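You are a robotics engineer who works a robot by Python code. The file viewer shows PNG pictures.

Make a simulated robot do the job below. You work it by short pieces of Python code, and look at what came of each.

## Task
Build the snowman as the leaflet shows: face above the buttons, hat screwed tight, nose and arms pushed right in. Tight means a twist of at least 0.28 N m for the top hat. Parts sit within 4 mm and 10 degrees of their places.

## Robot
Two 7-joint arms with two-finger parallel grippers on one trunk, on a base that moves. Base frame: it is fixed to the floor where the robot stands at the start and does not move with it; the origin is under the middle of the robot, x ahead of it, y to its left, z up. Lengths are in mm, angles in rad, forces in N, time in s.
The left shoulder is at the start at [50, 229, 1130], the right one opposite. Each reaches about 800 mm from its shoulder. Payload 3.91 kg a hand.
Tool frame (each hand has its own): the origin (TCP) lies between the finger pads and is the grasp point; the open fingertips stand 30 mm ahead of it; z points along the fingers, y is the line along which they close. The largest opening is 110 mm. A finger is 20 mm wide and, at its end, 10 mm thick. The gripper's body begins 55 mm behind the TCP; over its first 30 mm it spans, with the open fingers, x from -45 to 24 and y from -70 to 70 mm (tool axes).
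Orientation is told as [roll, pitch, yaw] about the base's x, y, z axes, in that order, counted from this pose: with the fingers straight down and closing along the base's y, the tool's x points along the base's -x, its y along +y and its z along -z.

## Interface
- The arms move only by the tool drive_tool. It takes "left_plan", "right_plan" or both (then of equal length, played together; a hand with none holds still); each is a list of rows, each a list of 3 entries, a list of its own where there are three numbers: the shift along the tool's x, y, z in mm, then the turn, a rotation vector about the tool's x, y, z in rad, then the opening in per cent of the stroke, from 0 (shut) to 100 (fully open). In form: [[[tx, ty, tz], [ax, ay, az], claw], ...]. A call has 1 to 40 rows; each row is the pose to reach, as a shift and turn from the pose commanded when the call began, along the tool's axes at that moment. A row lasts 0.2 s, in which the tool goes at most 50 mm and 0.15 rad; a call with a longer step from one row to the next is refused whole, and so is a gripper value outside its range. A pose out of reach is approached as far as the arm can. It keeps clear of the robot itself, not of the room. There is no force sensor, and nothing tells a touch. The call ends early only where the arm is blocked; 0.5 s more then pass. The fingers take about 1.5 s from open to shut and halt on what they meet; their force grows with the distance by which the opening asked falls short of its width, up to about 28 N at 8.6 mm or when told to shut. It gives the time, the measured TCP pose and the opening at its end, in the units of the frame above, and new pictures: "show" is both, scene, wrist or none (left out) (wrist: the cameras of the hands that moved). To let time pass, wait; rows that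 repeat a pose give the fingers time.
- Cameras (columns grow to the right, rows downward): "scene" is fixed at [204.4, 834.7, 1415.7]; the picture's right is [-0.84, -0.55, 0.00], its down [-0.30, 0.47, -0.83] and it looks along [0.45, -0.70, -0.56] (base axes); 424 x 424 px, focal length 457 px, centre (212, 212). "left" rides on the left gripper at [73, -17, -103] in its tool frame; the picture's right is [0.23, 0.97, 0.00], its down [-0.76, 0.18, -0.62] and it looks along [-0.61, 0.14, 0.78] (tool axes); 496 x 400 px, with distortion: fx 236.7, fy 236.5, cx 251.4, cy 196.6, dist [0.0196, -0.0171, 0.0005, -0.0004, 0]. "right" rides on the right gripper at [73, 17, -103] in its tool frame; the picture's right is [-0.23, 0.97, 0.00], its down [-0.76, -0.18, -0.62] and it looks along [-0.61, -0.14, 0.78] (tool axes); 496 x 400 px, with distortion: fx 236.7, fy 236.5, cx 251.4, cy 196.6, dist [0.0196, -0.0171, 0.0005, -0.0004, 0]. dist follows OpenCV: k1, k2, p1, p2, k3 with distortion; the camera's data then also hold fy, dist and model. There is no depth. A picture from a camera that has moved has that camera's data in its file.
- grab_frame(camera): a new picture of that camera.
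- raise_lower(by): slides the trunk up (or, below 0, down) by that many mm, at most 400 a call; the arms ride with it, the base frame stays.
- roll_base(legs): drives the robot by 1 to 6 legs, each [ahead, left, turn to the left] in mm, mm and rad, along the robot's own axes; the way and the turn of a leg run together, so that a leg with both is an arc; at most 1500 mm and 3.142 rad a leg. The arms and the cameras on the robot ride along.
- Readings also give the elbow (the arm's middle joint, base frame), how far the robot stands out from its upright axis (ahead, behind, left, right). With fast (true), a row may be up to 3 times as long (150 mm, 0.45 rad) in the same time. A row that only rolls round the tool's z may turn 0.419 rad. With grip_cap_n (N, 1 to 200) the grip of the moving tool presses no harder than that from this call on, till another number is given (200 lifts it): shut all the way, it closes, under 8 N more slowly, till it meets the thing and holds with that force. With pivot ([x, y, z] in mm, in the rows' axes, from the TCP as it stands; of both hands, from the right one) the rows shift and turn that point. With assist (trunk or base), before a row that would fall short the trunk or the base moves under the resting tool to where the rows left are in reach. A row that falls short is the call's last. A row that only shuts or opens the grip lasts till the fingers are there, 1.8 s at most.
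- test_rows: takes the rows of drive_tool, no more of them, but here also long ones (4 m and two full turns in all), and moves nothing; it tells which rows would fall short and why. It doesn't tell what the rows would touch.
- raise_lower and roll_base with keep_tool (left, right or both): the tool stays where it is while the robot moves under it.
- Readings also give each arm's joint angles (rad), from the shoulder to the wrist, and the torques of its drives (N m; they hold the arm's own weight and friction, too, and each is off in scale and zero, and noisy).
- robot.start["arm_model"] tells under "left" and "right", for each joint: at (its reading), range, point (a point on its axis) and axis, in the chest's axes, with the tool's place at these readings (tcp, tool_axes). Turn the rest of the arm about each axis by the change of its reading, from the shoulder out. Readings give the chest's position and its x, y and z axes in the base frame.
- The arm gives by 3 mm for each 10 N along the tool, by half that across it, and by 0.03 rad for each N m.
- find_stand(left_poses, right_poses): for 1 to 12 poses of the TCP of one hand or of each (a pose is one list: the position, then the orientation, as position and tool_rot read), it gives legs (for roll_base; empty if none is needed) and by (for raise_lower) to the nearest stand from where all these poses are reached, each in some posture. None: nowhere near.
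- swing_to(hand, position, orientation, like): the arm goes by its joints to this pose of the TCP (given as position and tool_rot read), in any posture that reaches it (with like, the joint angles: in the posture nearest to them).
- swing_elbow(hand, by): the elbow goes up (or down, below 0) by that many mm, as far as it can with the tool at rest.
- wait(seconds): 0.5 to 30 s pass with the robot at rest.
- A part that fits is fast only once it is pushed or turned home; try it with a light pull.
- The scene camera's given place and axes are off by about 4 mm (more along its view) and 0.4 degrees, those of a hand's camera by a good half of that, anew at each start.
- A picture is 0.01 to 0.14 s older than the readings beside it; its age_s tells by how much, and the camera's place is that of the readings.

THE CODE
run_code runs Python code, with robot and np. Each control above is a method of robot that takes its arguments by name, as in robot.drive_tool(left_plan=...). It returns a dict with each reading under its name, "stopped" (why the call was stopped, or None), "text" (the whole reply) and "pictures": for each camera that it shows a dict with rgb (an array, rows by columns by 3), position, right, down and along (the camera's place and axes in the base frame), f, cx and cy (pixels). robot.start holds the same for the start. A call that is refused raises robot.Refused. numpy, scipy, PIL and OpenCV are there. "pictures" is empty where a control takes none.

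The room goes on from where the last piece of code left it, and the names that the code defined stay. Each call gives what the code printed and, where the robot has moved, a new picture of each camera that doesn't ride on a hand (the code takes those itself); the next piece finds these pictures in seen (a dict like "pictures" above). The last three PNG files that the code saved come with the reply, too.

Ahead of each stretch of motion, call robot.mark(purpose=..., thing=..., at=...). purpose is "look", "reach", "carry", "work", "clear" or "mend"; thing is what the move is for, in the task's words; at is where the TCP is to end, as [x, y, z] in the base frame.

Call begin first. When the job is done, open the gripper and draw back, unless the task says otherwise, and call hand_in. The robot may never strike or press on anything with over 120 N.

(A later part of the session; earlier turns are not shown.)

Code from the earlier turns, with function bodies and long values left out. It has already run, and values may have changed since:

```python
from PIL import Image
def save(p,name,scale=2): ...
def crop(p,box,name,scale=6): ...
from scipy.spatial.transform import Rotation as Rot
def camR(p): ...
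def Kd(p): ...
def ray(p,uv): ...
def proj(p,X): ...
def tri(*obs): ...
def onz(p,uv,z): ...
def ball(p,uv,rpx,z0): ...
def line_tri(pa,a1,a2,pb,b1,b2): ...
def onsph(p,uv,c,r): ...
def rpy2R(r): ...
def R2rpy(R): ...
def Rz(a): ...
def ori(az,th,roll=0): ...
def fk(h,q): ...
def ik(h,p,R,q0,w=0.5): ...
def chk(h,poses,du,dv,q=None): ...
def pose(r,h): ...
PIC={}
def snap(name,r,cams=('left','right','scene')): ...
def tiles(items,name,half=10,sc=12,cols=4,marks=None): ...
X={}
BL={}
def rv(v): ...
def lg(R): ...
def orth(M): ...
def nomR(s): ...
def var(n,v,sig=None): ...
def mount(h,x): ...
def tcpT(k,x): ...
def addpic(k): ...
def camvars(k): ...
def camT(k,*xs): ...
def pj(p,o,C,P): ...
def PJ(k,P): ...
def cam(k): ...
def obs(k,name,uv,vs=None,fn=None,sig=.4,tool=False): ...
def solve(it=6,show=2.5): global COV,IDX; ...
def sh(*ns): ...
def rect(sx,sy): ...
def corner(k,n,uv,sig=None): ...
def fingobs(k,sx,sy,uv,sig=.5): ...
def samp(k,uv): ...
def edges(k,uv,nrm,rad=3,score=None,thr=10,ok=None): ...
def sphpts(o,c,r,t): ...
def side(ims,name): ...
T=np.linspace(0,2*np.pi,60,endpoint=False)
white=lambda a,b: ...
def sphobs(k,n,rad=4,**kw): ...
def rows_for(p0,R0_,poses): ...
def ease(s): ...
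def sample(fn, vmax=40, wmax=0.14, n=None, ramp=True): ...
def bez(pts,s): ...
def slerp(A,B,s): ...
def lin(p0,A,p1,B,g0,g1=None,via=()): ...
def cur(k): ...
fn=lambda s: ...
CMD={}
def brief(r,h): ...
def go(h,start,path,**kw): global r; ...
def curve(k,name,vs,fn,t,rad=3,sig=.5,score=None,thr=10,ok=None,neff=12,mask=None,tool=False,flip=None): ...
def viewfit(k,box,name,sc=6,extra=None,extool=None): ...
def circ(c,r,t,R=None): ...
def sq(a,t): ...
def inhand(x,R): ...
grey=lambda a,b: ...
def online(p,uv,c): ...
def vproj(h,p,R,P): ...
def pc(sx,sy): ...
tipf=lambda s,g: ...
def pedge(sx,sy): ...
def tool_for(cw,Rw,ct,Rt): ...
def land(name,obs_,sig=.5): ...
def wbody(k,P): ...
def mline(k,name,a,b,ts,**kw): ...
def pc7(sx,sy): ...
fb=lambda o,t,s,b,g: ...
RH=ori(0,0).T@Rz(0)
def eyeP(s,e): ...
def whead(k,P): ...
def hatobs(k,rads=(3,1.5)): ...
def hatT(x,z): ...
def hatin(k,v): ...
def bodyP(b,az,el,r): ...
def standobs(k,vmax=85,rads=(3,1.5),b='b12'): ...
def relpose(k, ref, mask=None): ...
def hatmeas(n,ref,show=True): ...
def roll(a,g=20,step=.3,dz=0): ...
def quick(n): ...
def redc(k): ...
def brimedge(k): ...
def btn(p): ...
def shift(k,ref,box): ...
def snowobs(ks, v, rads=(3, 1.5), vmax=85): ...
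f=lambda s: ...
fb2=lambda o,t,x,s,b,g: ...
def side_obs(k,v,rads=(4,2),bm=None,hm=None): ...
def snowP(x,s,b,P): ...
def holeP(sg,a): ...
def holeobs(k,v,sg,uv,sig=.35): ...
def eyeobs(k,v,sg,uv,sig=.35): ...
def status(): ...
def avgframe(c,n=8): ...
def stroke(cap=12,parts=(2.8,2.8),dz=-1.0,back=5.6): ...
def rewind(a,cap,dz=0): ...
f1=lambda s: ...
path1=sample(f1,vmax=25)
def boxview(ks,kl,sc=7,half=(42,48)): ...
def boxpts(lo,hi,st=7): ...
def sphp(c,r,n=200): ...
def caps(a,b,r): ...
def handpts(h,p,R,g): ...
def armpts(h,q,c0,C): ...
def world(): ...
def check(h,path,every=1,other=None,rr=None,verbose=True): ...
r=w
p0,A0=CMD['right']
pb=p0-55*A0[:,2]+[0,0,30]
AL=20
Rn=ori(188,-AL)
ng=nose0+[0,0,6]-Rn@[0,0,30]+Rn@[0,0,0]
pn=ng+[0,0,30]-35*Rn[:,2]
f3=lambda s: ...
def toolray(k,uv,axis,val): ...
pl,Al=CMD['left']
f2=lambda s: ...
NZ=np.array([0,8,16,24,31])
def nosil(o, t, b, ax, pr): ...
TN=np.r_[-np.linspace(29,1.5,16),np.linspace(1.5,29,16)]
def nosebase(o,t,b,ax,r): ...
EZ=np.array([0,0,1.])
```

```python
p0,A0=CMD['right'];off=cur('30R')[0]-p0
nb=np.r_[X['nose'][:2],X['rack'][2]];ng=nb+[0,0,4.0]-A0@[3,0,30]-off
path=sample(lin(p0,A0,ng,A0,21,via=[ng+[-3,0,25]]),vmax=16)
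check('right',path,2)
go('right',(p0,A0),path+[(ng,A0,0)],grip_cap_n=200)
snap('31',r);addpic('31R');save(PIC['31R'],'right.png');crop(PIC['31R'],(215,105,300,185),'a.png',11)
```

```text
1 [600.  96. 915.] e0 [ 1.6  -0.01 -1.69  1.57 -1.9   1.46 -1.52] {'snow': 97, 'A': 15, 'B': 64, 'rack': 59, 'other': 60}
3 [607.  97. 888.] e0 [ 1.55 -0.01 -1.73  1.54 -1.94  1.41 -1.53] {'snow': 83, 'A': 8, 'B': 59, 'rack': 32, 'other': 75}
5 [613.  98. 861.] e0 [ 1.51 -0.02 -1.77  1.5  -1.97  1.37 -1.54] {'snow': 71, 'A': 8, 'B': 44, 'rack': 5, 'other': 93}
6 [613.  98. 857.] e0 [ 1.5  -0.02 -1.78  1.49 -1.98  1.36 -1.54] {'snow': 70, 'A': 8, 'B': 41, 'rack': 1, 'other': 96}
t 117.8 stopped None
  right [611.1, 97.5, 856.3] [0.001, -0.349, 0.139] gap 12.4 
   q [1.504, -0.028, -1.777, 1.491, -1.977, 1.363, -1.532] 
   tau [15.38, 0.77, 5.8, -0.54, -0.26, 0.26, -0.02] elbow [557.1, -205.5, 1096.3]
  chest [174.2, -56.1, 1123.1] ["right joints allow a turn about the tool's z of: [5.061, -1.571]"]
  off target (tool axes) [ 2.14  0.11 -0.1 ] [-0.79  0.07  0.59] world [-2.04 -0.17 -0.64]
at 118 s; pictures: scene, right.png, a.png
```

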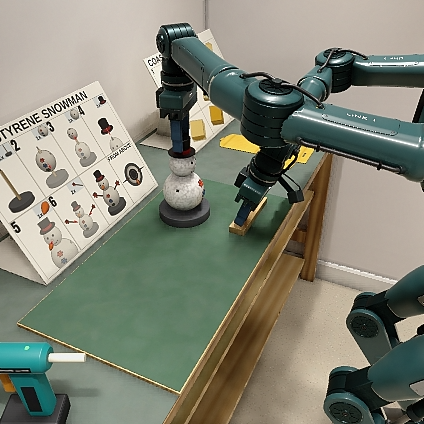

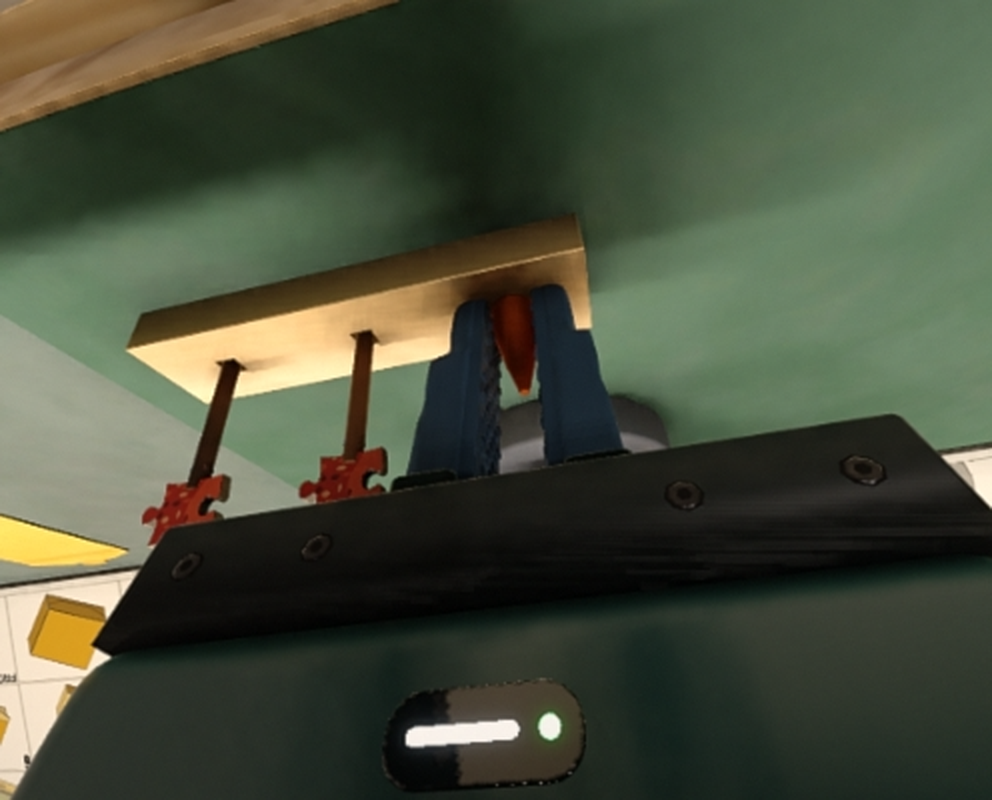

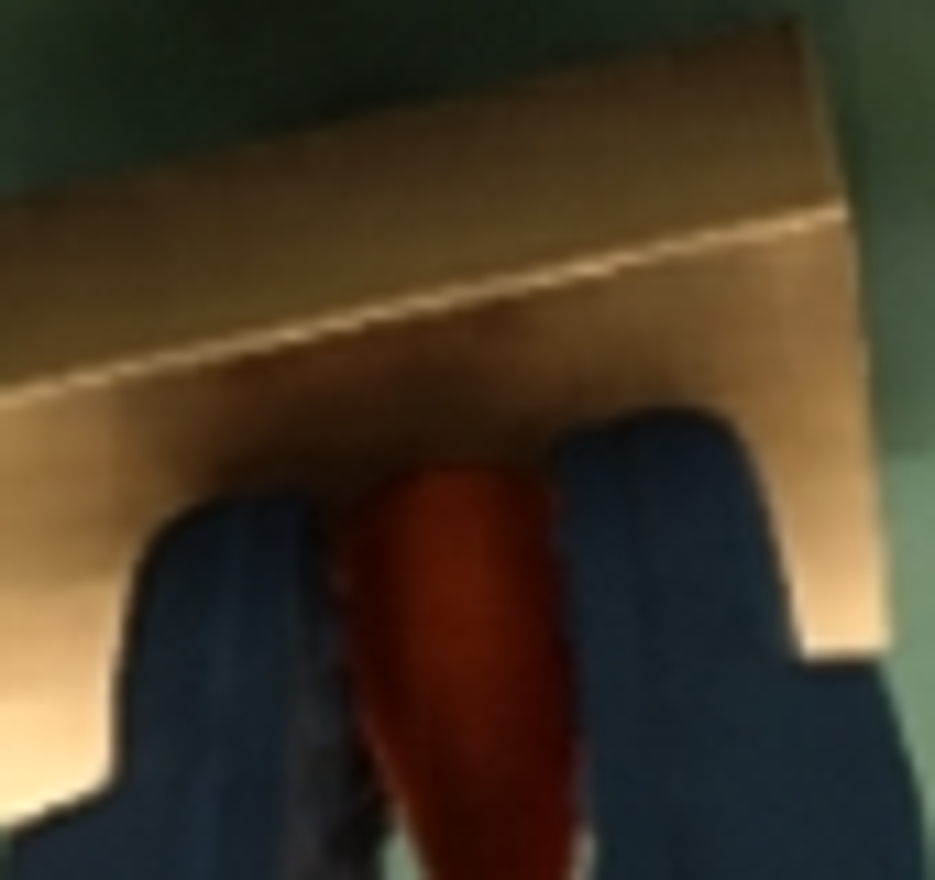

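```python
corner('31R','r2',(215+850/11,105+210/11));corner('31R','r1',(126/2,349/2),.6);corner('31R','r4',(207/2,402.5/2),.6)
obs('31R','ntip',(525/2,390/2),['nose'],lambda n:n[:3]+[0,0,n[3]-.5],sig=.7)
corner('30L','mBR',(191/2,211/2));corner('30L','mBL',(867/2,473/2));obs('30L','lfBR',(311/2,286/2),sig=.7)
var('s30',X['s21'],[3,3,3]);snowobs(['30L','30S'],'s30')
eyeobs('30L','s30',1,(495/2,188/2));eyeobs('30L','s30',-1,(556.5/2,204/2),.6);solve();sh('s30','h12','b12');SNOW='s30'
a,A=cur('31R');nbT=A.T@(np.r_[X['nose'][:2],X['rack'][2]]-a);naT=A.T@EZ;print('nose base in hand',nbT,naT)
x=X['s30'];hc_=np.r_[x[:2],X['stand'][2]+X['h12'][2]];u=Rz(x[2])@[1,0,0]
Ri=ori(x[2],90-AL);ps=hc_-u*(30+32)-Ri@nbT
p0,A0=CMD['right'];up=p0+[0,0,26]
E0=ori(8,AL,-180).T@A0
f3=lambda s:(bez([up,up+[-8,0,60],ps-u*55+[0,0,15],ps],s),ori(8+(x[2]-8)*s,AL+(90-2*AL)*ease(min(1,s*1.25)),-180*(1-s))@slerp(E0,np.eye(3),s),0)
path=sample(lin(p0,A0,up,A0,0),vmax=8)+sample(f3);print(len(path));check('right',path,4)
print(robot.test_rows(right_plan=rows_for(p0,A0,path+[(ps+u*40,Ri,0)]))['text'])
```

```text
s30 [761.16 120.25  17.57] +- [0.39 0.38 0.53]
h12 [ -0.13   0.06 114.29] +- [0.2  0.2  0.52]
b12 [-0.28  0.15 45.21] +- [0.1  0.09 0.47]
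nose base in hand [ 2.7  -0.49 33.9 ] [-0.34  0.   -0.94]
30
1 [613.  98. 860.] e0 [ 1.51 -0.02 -1.77  1.49 -1.97  1.37 -1.54] {'snow': 70, 'A': 20, 'B': 43, 'rack': 4, 'other': 93}
5 [613.  98. 883.] e0 [ 1.55 -0.02 -1.74  1.51 -1.94  1.4  -1.55] {'snow': 75, 'A': 20, 'B': 61, 'rack': 27, 'other': 77}
9 [611.  96. 908.] e0 [ 1.55  0.01 -1.68  1.6  -2.03  1.47 -1.04] {'snow': 80, 'A': 22, 'B': 67, 'rack': 51, 'other': 71}
13 [613.  93. 930.] e0 [ 1.52  0.03 -1.66  1.74 -2.29  1.56 -0.45] {'snow': 81, 'A': 27, 'B': 71, 'rack': 73, 'other': 90}
17 [618.  89. 944.] e0 [ 1.44  0.06 -1.66  1.84 -2.62  1.65  0.07] {'snow': 83, 'A': 40, 'B': 76, 'rack': 93, 'other': 96}
21 [629.  86. 954.] e0 [ 1.47  0.07 -1.77  1.89 -2.84  1.65  0.66] {'snow': 74, 'A': 50, 'B': 83, 'rack': 105, 'other': 88}
25 [645.  86. 957.] e0 [ 1.61  0.05 -1.94  1.87 -2.84  1.56  1.36] {'snow': 59, 'A': 57, 'B': 73, 'rack': 107, 'other': 83}
29 [669.  91. 953.] e0 [ 1.64  0.06 -1.97  1.81 -2.84  1.44  1.91] {'snow': 35, 'A': 41, 'B': 61, 'rack': 105, 'other': 63}
30 [671.  91. 953.] e0 [ 1.64  0.06 -1.98  1.8  -2.84  1.43  1.96] {'snow': 33, 'A': 39, 'B': 59, 'rack': 105, 'other': 61}
every row is in reach
at 118 s; pictures: scene
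```

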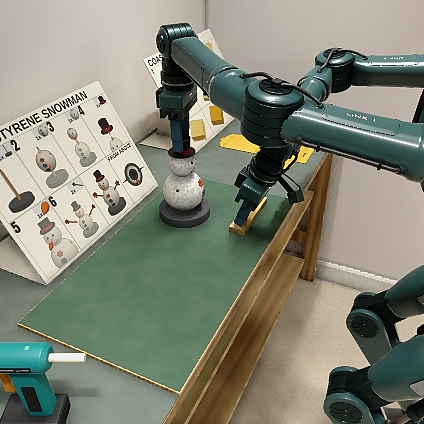

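```python
robot.mark(purpose='carry',thing='carrot nose',at=(ps+u*32).tolist())
go('right',(p0,A0),sample(lin(p0,A0,up,A0,0),vmax=8))
snap('32',r,('right','scene'));addpic('32R');save(PIC['32R'],'right.png');crop(PIC['32R'],(225,120,295,205),'a.png',11)
```

```text
t 119.1 stopped None
  right [609.9, 98.0, 882.8] [0.001, -0.347, 0.138] gap 12.4 
   q [1.548, -0.019, -1.742, 1.513, -1.937, 1.4, -1.543] 
   tau [15.28, 1.81, 6.17, -0.49, -0.34, 0.32, 0.0] elbow [559.1, -204.5, 1111.9]
  chest [174.2, -56.1, 1123.1] ["right joints allow a turn about the tool's z of: [5.061, -1.396]"]
  off target (tool axes) [ 3.02  0.77 -0.95] [-0.45  2.07  1.53] world [-3.24  0.33 -0.14]
at 119 s; pictures: scene, right.png, a.png
```

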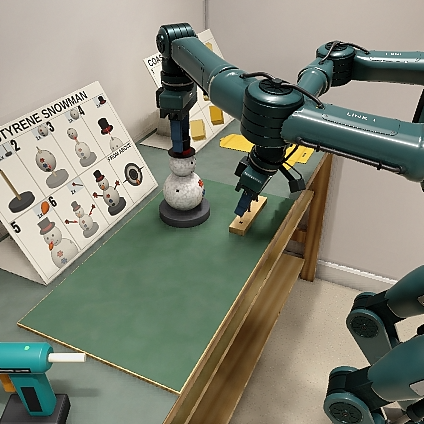

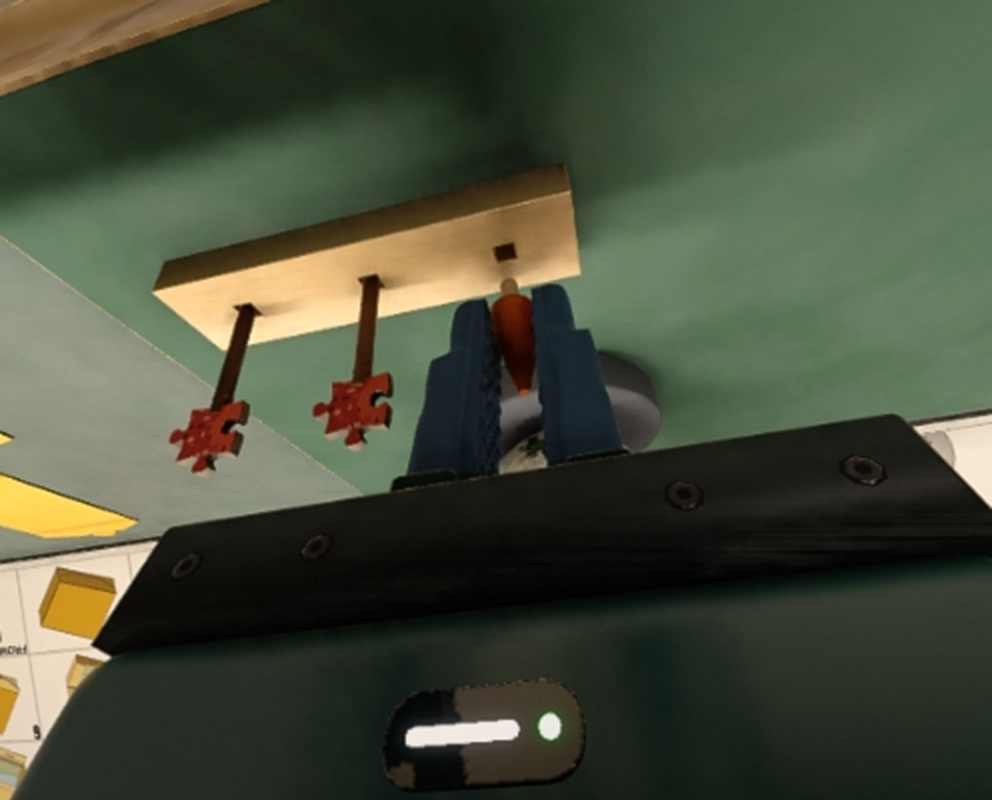

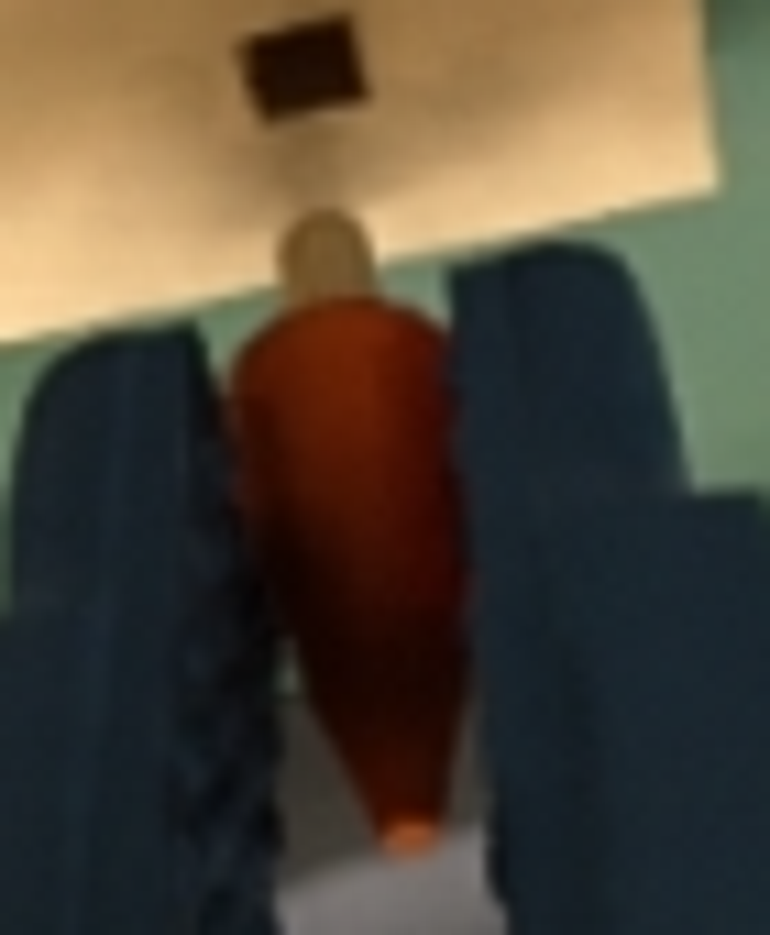

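```python
go('right',CMD['right'],sample(f3));print(r['left_joint torques'])
snap('33',r);addpic('33R');addpic('33L');save(PIC['33R'],'right.png');save(PIC['33L'],'left.png')
```

```text
t 124.5 stopped None
  right [670.4, 91.5, 953.9] [0.008, 1.222, -2.829] gap 12.4 
   q [1.653, 0.045, -1.993, 1.792, -2.833, 1.426, 1.97] 
   tau [14.06, 1.11, 5.85, -0.76, -0.69, 0.68, 0.02] elbow [561.8, -225.9, 1143.1]
  chest [173.0, -58.1, 1125.2] ["right joints allow a turn about the tool's z of: [1.047, -1.92]"]
  off target (tool axes) [ 0.98 -0.47 -0.81] [-2.36  0.28 -2.05] world [-0.55  0.32  1.2 ]
[13.93, 0.55, 2.69, -0.84, 0.2, 0.31, -0.24]
at 125 s; pictures: scene, right.png, left.png
```

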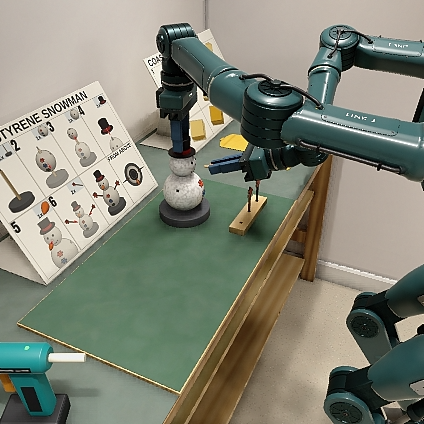

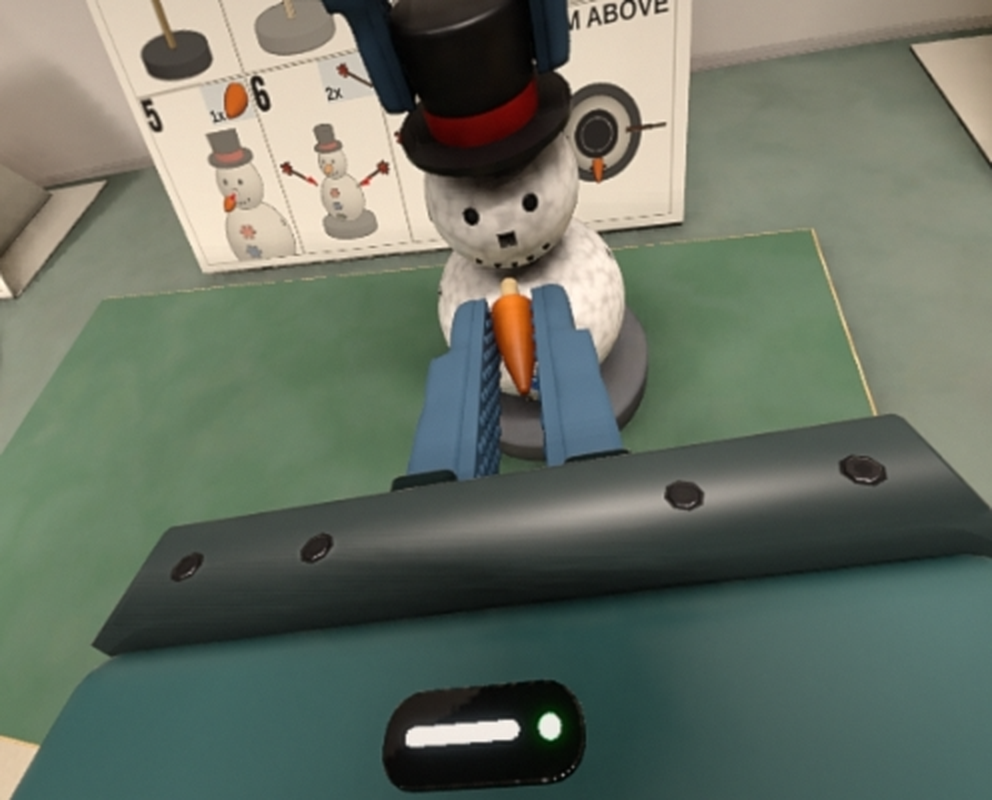

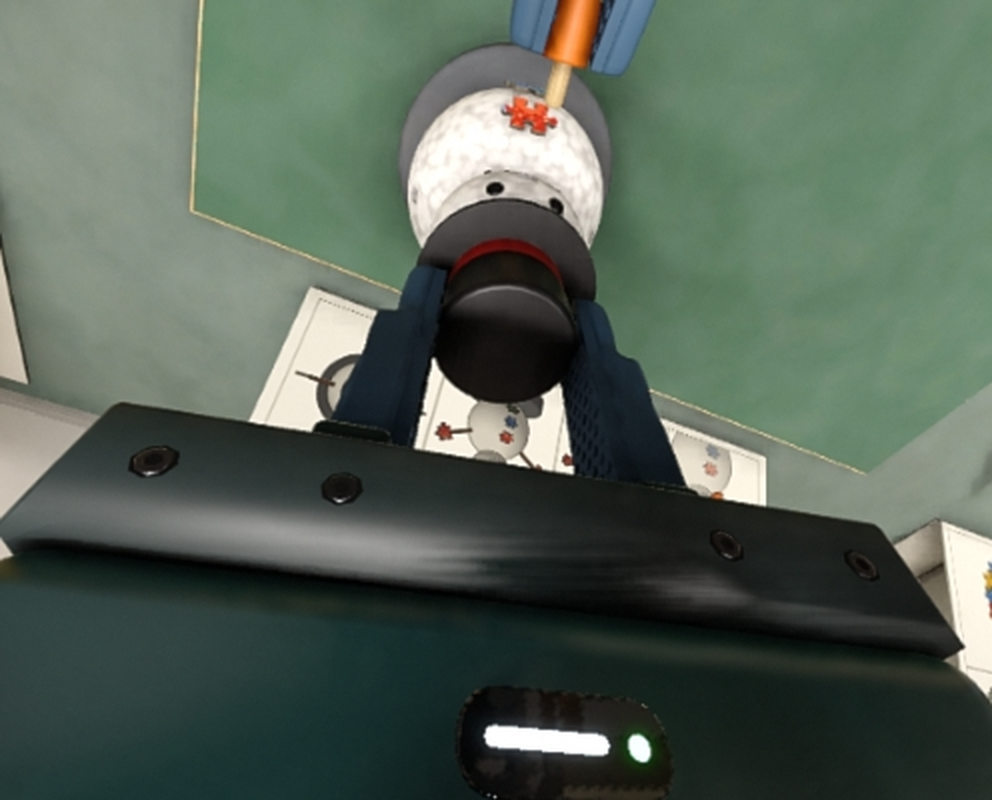

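```python
side([Image.fromarray(PIC['33R']['rgb']).crop((222,92,286,202)).resize((640,1100),Image.BICUBIC),Image.fromarray(PIC['33L']['rgb']).crop((238,0,312,110)).resize((740,1100),Image.BICUBIC)],'a.png')
crop(PIC['33S'],(162,140,232,195),'b.png',14)
```

```text
at 125 s; pictures: a.png, b.png
```

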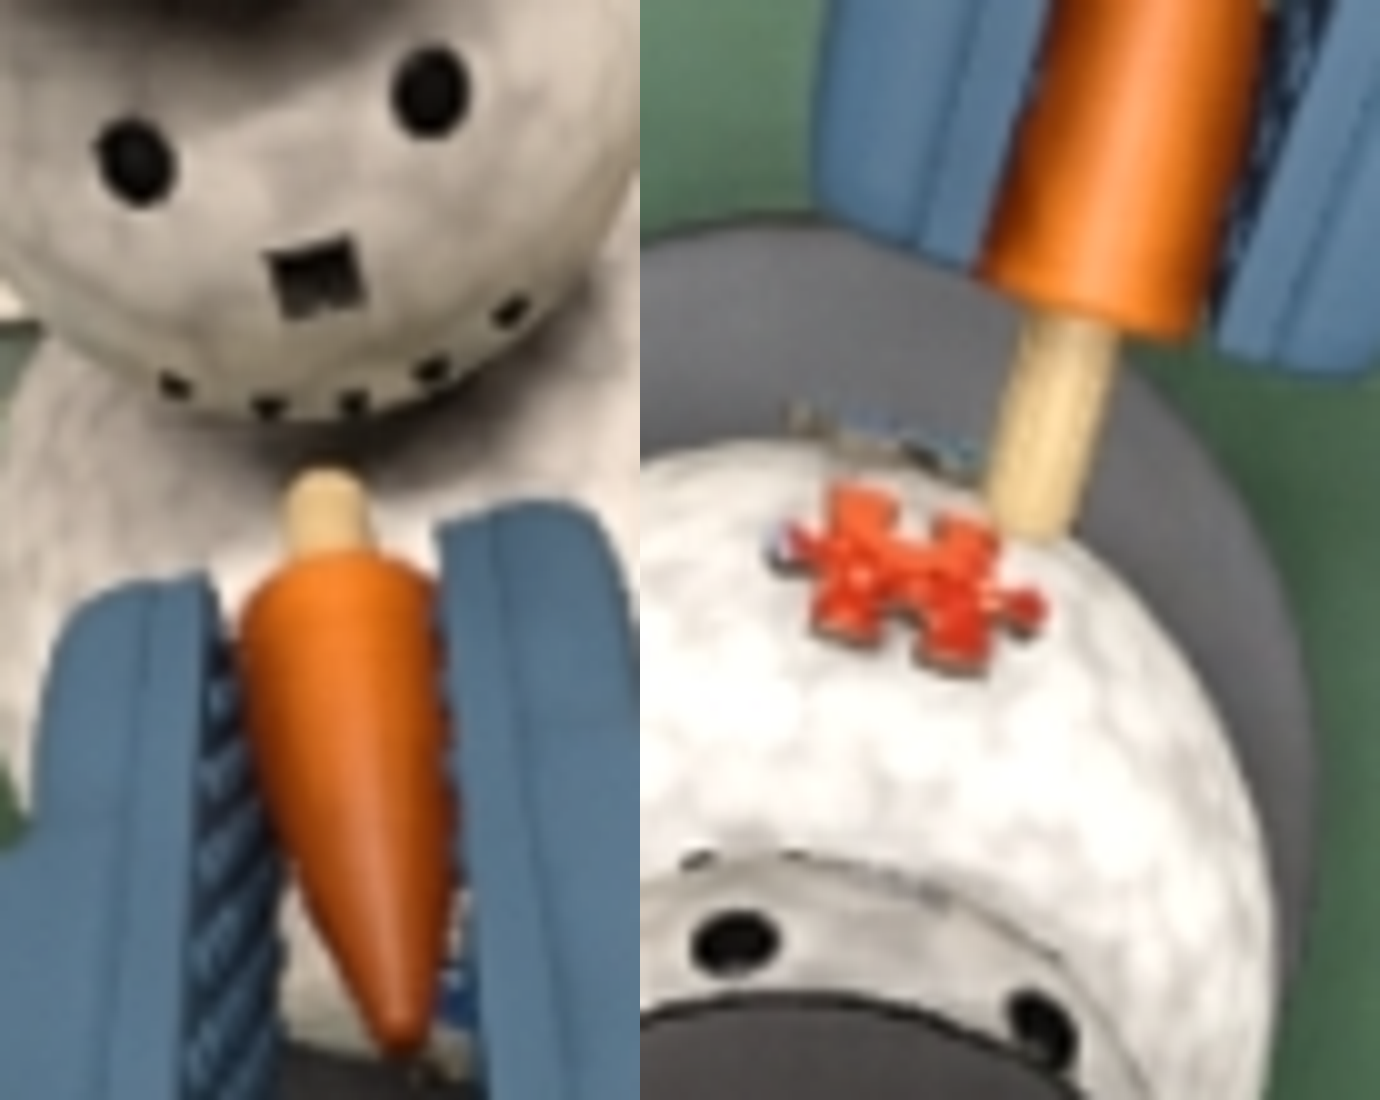

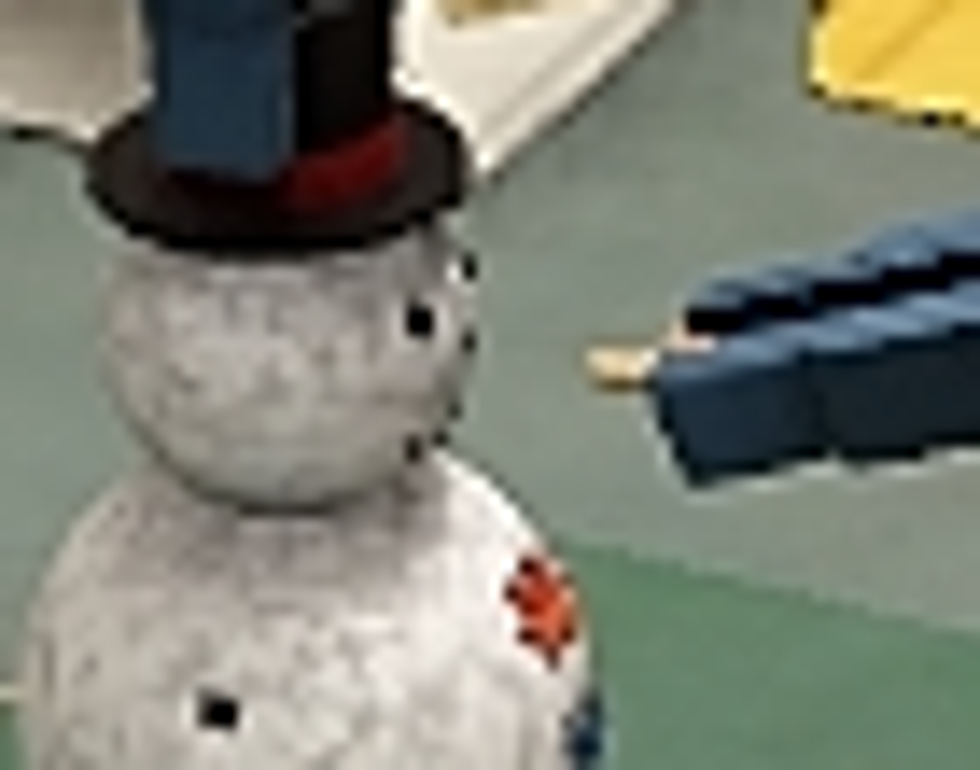

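```python
def axis_of(x,a0):
    a=rv([x[3]/1000,x[4]/1000,0])@a0;return a/np.linalg.norm(a)
var('noseH',[*nbT,0,0],[1.5,1,1.5,40,40]);var('peg',[3,14],[.5,3]);NA=naT.copy()
def cyl(o,t,b,ax,r):
    c=b+np.outer(np.abs(t),ax);d=o-c;dp=d-np.outer(d@ax,ax);D=np.linalg.norm(dp,axis=1);e1=dp/D[:,None];e2=np.cross(ax,e1)
    cs=r/D;return c+r*(cs[:,None]*e1+(np.sqrt(1-cs*cs)*np.sign(t))[:,None]*e2)
def nW(kr,t,n):
    a,A=tcpT(kr,t);return a+A@n[:3],A@axis_of(n,NA)
qR=lambda a,b:(222+a/10,92+b/10);qL=lambda a,b:(238+(a-640)/10,b/10)
corner('33R','mBR',(815/2,229/2));corner('33R','mBL',(102/2,299.5/2));obs('33R','lfBL',(202/2,273/2),sig=.7);obs('33R','lfBR',(683/2,222/2),sig=.7)
corner('33L','mBR',(191/2,211/2));corner('33L','mBL',(867/2,473/2));obs('33L','lfBR',(311/2,286/2),sig=.7)
var('s33',X['s30'],[1,1,1.5])
eyeobs('33R','s33',1,qR(431,93),.25);eyeobs('33R','s33',-1,qR(137,162),.25);eyeobs('33L','s33',1,qL(736,943),.25);eyeobs('33L','s33',-1,qL(1041,1027),.7);eyeobs('33S','s33',-1,(162+420/14,140+320/14),.4)
var('nh',[29.5,0,3.3],[.4,1.5,.4])  # radius, elevation, half width
def nhP(h,a,b): return Rot.from_euler('y',-h[1],degrees=True).as_matrix()@np.array([h[0],a*h[2],b*h[2]])
def nhobs(k,v,pts,sig=.3):
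    for (a,b),uv in pts.items(): obs(k,f'nh{a}{b}',uv,[v,'stand','h12','nh'],lambda x,s,hh,h,a=a,b=b:snowP(x,s,hh,nhP(h,a,b)),sig=sig)
nhobs('33R','s33',{(-1,1):qR(263,253),(1,1):qR(353,232),(1,-1):qR(368,302),(-1,-1):qR(281,322)})
for k,uv in(('9L',(532.5/2,235.5/2)),('10L',(533.5/2,235.5/2))): obs(k,'nh',uv,['headH','nh'],lambda b,h:b[:3]+inhand(b,RH)[1]@nhP(h,0,0),tool=True,sig=.6)
obs('33R','ntip',qR(401,1030),['noseH','nose'],lambda n,g:n[:3]+axis_of(n,NA)*(g[3]-1),tool=True,sig=.6)
obs('32R','ntip',(225+411/11,120+836/11),['noseH','nose'],lambda n,g:n[:3]+axis_of(n,NA)*(g[3]-.5),tool=True,sig=.4)
def pegtipobs(k,kr,uv,sig,v='noseH'): obs(k,'ptip',uv,['T'+kr,v,'peg'],lambda t,n,g:nW(kr,t,n)[0]-nW(kr,t,n)[1]*g[1],sig=sig)
pegtipobs('33L','33R',qL(1024,540),.4);pegtipobs('33S','33R',(162+586/14,140+364/14),.5)
obs('33L','nb',qL(1082,312),['T33R','noseH'],lambda t,n:nW('33R',t,n)[0],sig=.8)
solve()
def nose_own(k,v,rad):
    for sg in(-1,1):
        curve(k,f'nsil{sg}',[v,'nprof'],lambda o,t,n,p:nosil(o,t,n[:3],axis_of(n,NA),p),sg*np.linspace(2 if sg*NSG>0 else 17,29,14),rad=rad,score=[-1,0,1],thr=15,flip=X[v][:3]+15*NA,neff=6,sig=.35,tool=True)
        curve(k,f'peg{sg}',[v,'peg'],lambda o,t,n,g:cyl(o,t,n[:3],-axis_of(n,NA),g[0]),sg*np.linspace(6.5,11.5,6),rad=rad,thr=12,flip=X[v][:3]-9*NA,neff=3,sig=.3,tool=True)
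    curve(k,'nbase',[v,'nprof'],lambda o,t,n,p:nosebase(o,t,n[:3],axis_of(n,NA),p[0]),np.linspace(-1.1,1.1,15),rad=rad,score=[0,.6,.6],thr=12,flip=X[v][:3],neff=6,sig=.3,tool=True)
def nose_other(k,kr,v,rad,t0=1,t1=11):
    b,ax=nW(kr,X['T'+kr],X[v])
    for sg in(-1,1):
        curve(k,f'peg{sg}',['T'+kr,v,'peg'],lambda o,t,tt,n,g:cyl(o,t,nW(kr,tt,n)[0],-nW(kr,tt,n)[1],g[0]),sg*np.linspace(t0,t1,10),rad=rad,score=[-1,-.5,.8],thr=12,flip=b-6*ax,neff=5,sig=.3)
        curve(k,f'nsil{sg}',['T'+kr,v,'nprof'],lambda o,t,tt,n,p:nosil(o,t,*nW(kr,tt,n),p),sg*np.linspace(1,20,12),rad=rad,score=[-1,0,1],thr=15,flip=b+10*ax,neff=3,sig=.5)
    curve(k,'nbase',['T'+kr,v,'nprof'],lambda o,t,tt,n,p:nosebase(o,t,*nW(kr,tt,n),p[0]),np.linspace(-1.2,1.2,15),rad=rad,score=[0,.6,.6],thr=12,flip=b+10*ax,neff=4,sig=.35)
NSG=1
for rad in(2,1.3):
    nose_own('33R','noseH',rad);nose_own('32R','noseH',rad);nose_other('33L','33R','noseH',rad)
    curve('33R','head',['s33','stand','h12','head'],fb2,T,rad=rad+.5,thr=18,mask=lambda e:(e[:,1]>90)&(e[:,1]<120))
    curve('33R','body',['s33','stand','b12','body'],fb2,T,rad=rad+.5,score=[-.5,0,-.5],thr=18,ok=lambda a,b:a.min()>110 and b.max()<150,mask=lambda e:(e[:,1]<168))
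    snowobs(['33L','33S'],'s33',rads=(rad+.5,))
sh('noseH','peg','nh','s33','T33R','eye')
def nose_err(kr,v,sv):
    b,ax=nW(kr,X['T'+kr],X[v]);tip=b-ax*X['peg'][1];hole=snowP(X[sv],X['stand'],X['h12'],nhP(X['nh'],0,0));F=Rz(X[sv][2])
    print('tip - hole (ahead,left,up)',F.T@(tip-hole),'base - hole',F.T@(b-hole),'axis',F.T@-ax*1000,'cmd off',cur(kr)[0]-CMD['right'][0]);return tip,b,hole,F
tip,b,hole,F=nose_err('33R','noseH','s33')
side([viewfit('33R',(222,92,286,202),None,9,extra=[snowP(X['s33'],X['stand'],X['h12'],nhP(X['nh'],a,b)) for a in(-1,1) for b in(-1,1)]+[tip]),viewfit('33L',(238,0,312,110),None,9,extra=[tip,hole])],'a.png')
```

```text
no edges 32R nsil-1
no edges 32R nsil-1
noseH [  2.5   -0.15  32.81  27.53 -10.33] +- [ 0.33  0.13  0.54  4.03 21.08]
peg [ 2.82 11.96] +- [0.05 0.27]
nh [29.67 -0.26  3.23] +- [0.24 0.7  0.08]
s33 [761.18 120.24  17.32] +- [0.31 0.28 0.24]
T33R [-0.06  1.05 -1.29  0.5   0.3   1.74] +- [0.39 0.32 0.37 0.99 1.05 1.  ]
eye [21.64 19.76 30.03] +- [0.2  0.53 0.22]
tip - hole (ahead,left,up) [-21.65   1.25   0.42] base - hole [-33.61   0.88   0.56] axis [999.47  30.46 -11.24] cmd off [-0.61  1.36 -0.09]
at 125 s; pictures: a.png
```

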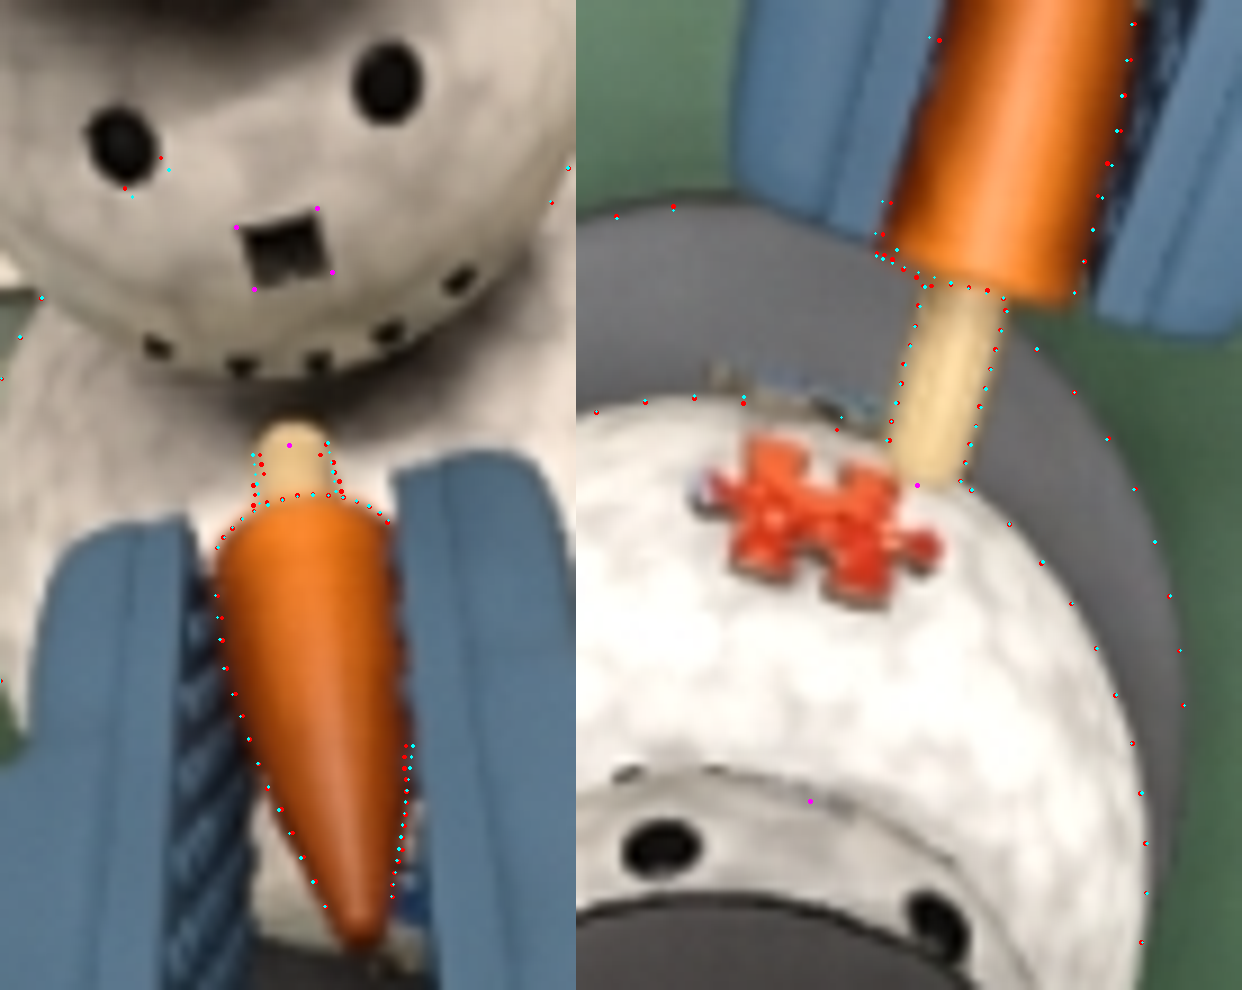

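```python
curve('33R','head',['s33','stand','h12','head'],fb2,T,rad=2,thr=18,mask=lambda e:(e[:,1]>90)&(e[:,1]<120)&(abs(e[:,0]-251)>22));solve()
tip,b,hole,F=nose_err('33R','noseH','s33')
def retarget(h,pt,new,dR):
    # turn by dR about the point pt and bring that point to new; applied to the commanded pose
    p0,A0=CMD[h];return new+dR@(p0-pt),dR@A0
p0,A0=CMD['right'];p1,A1=retarget('right',tip,hole-F@[4,0,0],rv([0,0,-.022]))
robot.mark(purpose='work',thing='carrot nose (push it into the face)',at=(p1+F@[16,0,0]).tolist())
go('right',(p0,A0),sample(lin(p0,A0,p1,A1,0),vmax=5))
snap('34',r);addpic('34R');addpic('34L')
side([Image.fromarray(PIC['34R']['rgb']).crop((217,100,287,202)).resize((700,1020),Image.BICUBIC),Image.fromarray(PIC['34L']['rgb']).crop((238,8,312,110)).resize((740,1020),Image.BICUBIC)],'a.png')
crop(PIC['34S'],(162,140,232,195),'b.png',14)
```

```text
tip - hole (ahead,left,up) [-21.65   1.25   0.42] base - hole [-33.61   0.88   0.56] axis [999.47  30.47 -11.25] cmd off [-0.61  1.37 -0.09]
t 126.0 stopped None
  right [686.3, 95.4, 952.5] [0.008, 1.223, -2.842] gap 12.4 
   q [1.67, 0.023, -2.023, 1.726, -2.81, 1.381, 1.99] 
   tau [14.57, 2.59, 5.48, -0.87, -0.73, 0.63, -0.02] elbow [559.1, -219.8, 1150.0]
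  chest [173.0, -57.2, 1127.3] ["right joints allow a turn about the tool's z of: [1.047, -1.92]"]
  off target (tool axes) [-0.37  0.28 -1.67] [ 6.1   1.29 -5.12] world [-1.55 -0.75  0.22]
at 126 s; pictures: scene, a.png, b.png
```

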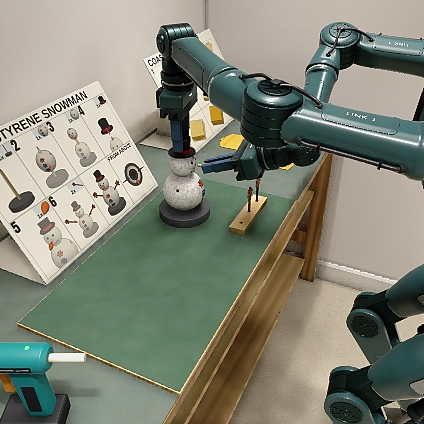

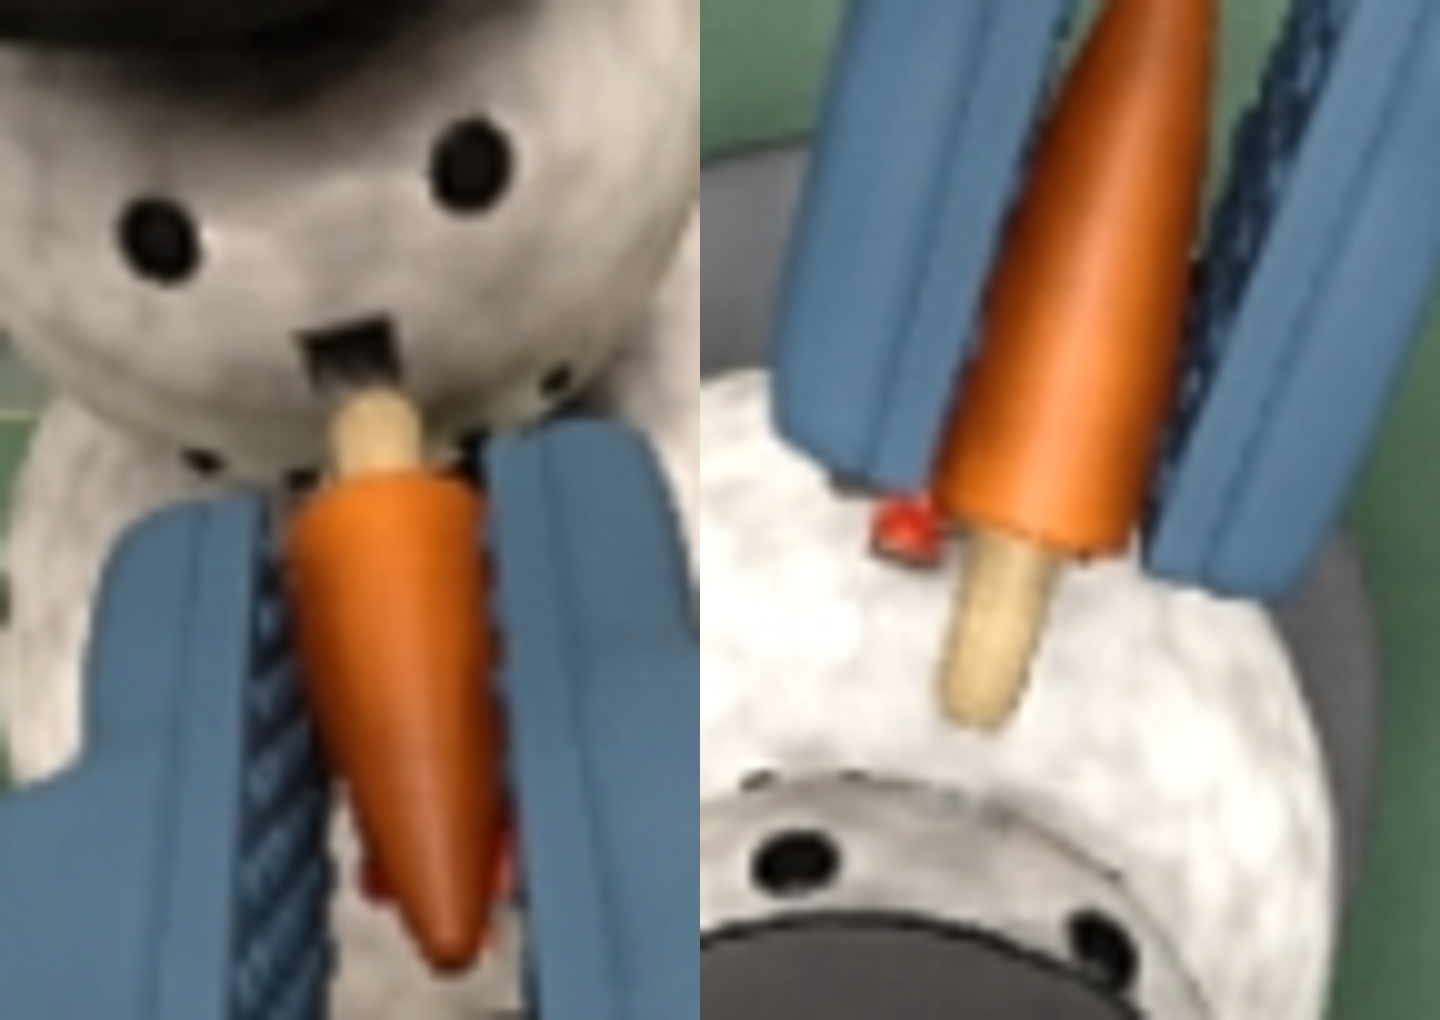

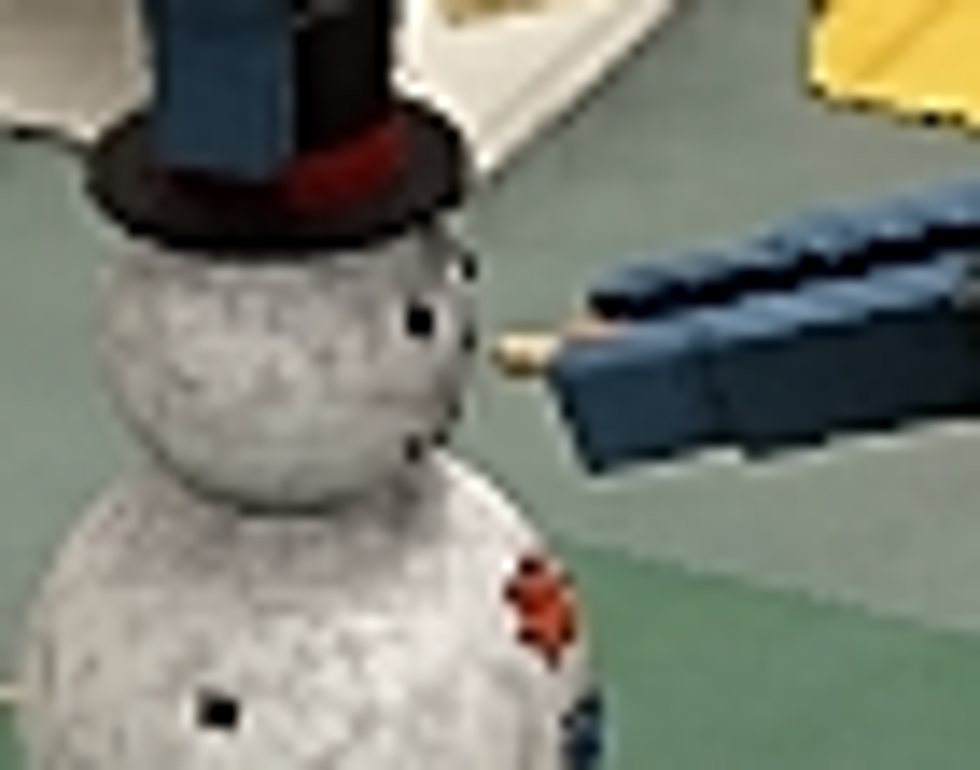

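```python
qR=lambda a,b:(217+a/10,100+b/10);qL=lambda a,b:(238+(a-700)/10,8+b/10)
def same(k,ref):
    BL['same',k]=(['T'+k,'T'+ref],lambda a,b:np.r_[(tcpT(k,a)[0]-tcpT(ref,b)[0])/.1,lg(tcpT(k,a)[1]@tcpT(ref,b)[1].T)*1000/.3],False)
print(shift('34L','33L',(85,95,110,118)),shift('34L','33L',(240,89,255,98)),shift('34L','33L',(150,135,175,160)))
same('34L','33L')
for nm,uv,d,c in relpose('34R','33R'):
    print(nm,uv,d,c)
    if c<15: corner('34R',nm,uv)
eyeobs('34R','s33',1,qR(471,166),.25);eyeobs('34R','s33',-1,qR(160,240),.25);eyeobs('34L','s33',1,qL(796,863),.25)
nhobs('34R','s33',{(-1,1):qR(294,337),(1,1):qR(391,314)})
pegtipobs('34L','34R',qL(975,728),.35);pegtipobs('34S','34R',(162+492/14,140+353/14),.5)
solve()
for rad in(2,1.3):
    nose_own('34R','noseH',rad);nose_other('34L','34R','noseH',rad,1,9)
    curve('34R','head',['s33','stand','h12','head'],fb2,T,rad=rad+.5,thr=18,mask=lambda e:(e[:,1]>95)&(e[:,1]<132)&(abs(e[:,0]-251)>24))
    solve()
sh('noseH','peg','nh','s33','T34R')
tip,b,hole,F=nose_err('34R','noseH','s33')
side([viewfit('34R',(217,100,287,202),None,9,extra=[snowP(X['s33'],X['stand'],X['h12'],nhP(X['nh'],a,b)) for a in(-1,1) for b in(-1,1)]+[tip]),viewfit('34L',(238,8,312,110),None,9,extra=[tip,hole])],'a.png')
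```

```text
[-0.01 -0.14] [ 0.1 -0. ] [ 0.02 -0.07]
mBR [408.71 121.27] [ 1.65 -1.27] 9.8
mBL [ 43.09 159.71] [-1.08  0.44] 4.0
noseH [ 2.5  -0.14 32.81 25.8  -4.02] +- [ 0.3   0.12  0.47  3.37 19.49]
peg [ 2.7  12.04] +- [0.04 0.22]
nh [29.67 -0.48  3.24] +- [0.24 0.64 0.07]
s33 [761.1  120.3   17.31] +- [0.28 0.24 0.2 ]
T34R [ 0.02  0.86 -0.72 -0.17  0.39 -1.55] +- [0.32 0.27 0.33 1.   1.06 1.  ]
tip - hole (ahead,left,up) [-5.14 -0.8  -0.21] base - hole [-17.18  -0.95  -0.16] axis [999.91  12.69  -4.26] cmd off [-1.53  0.11 -0.5 ]
at 126 s; pictures: a.png
```

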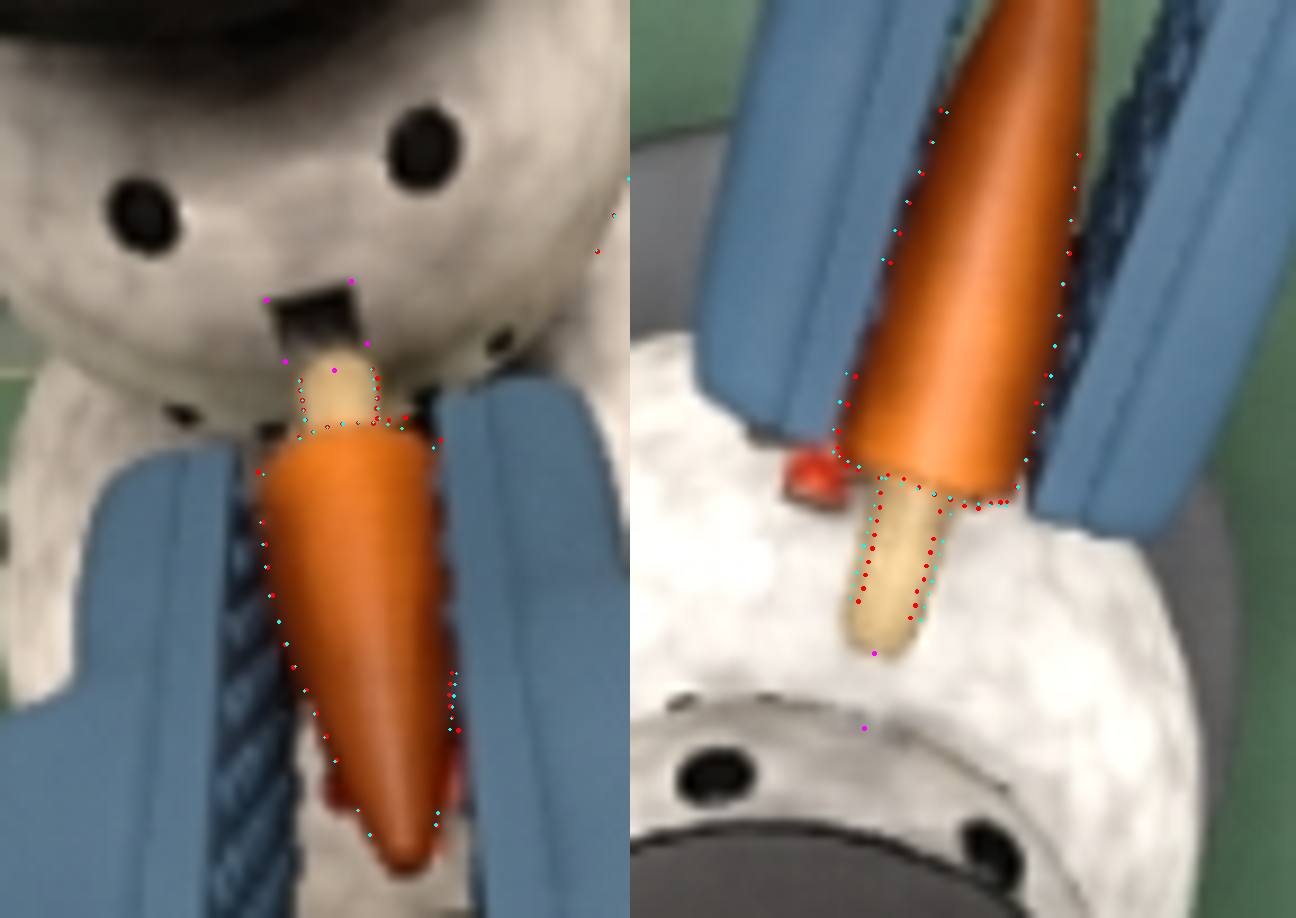

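```python
p0,A0=CMD['right'];tauR0=np.array(r['right_joint torques']);tauL0=np.array(r['left_joint torques'])
p1=p0+F@[10.5,.6,.2]
go('right',(p0,A0),sample(lin(p0,A0,p1,A0,0,via=[p0+F@[3,.7,.25]]),vmax=2.5))
def force(h,rr,tau0):
    # rough force that the hand puts on things, from the change in the drives' torques
    q=np.array(rr[h+'_joint angles']);C=np.array(rr['chest axes']).T;p,R,_=fk(h,q);J=[]
    for i in range(7):
        q2=q.copy();q2[i]+=1e-4;p2,R2,_=fk(h,q2);J.append(((p2+R2@[0,0,30])-(p+R@[0,0,30]))/1e-4/1000)
    J=np.array(J);w=1/np.array([.5,.5,.4,.4,.2,.2,.1]);return C@np.linalg.lstsq(J*w[:,None],(np.array(rr[h+'_joint torques'])-tau0)*w,rcond=None)[0]
print('force right',F.T@force('right',r,tauR0),'left',F.T@force('left',r,tauL0))
def shots(n):
    snap(n,r);addpic(n+'R');addpic(n+'L')
    side([Image.fromarray(PIC[n+'R']['rgb']).crop((217,105,287,202)).resize((700,970),Image.BICUBIC),Image.fromarray(PIC[n+'L']['rgb']).crop((238,18,312,115)).resize((740,970),Image.BICUBIC)],'a.png')
shots('35');print(shift('35L','33L',(85,95,110,118)),shift('35L','33L',(240,89,255,98)))
```

```text
t 127.4 stopped None
  right [696.8, 99.7, 952.0] [0.01, 1.223, -2.84] gap 12.4 
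   q [1.665, 0.016, -2.018, 1.682, -2.808, 1.347, 1.972] 
   tau [14.97, 2.0, 6.03, -1.53, -0.67, 0.52, -0.05] elbow [563.2, -216.6, 1148.6]
  chest [173.1, -57.1, 1127.2] ["right joints allow a turn about the tool's z of: [1.047, -1.92]"]
  off target (tool axes) [-0.76 -0.11 -0.68] [ 5.98  1.3  -5.8 ] world [-0.9  -0.15 -0.48]
force right [ 1.79  1.08 -0.07] left [ 0.02 -0.33 -0.21]
[-0.02 -0.01] [0.18 0.03]
at 127 s; pictures: scene, a.png
```

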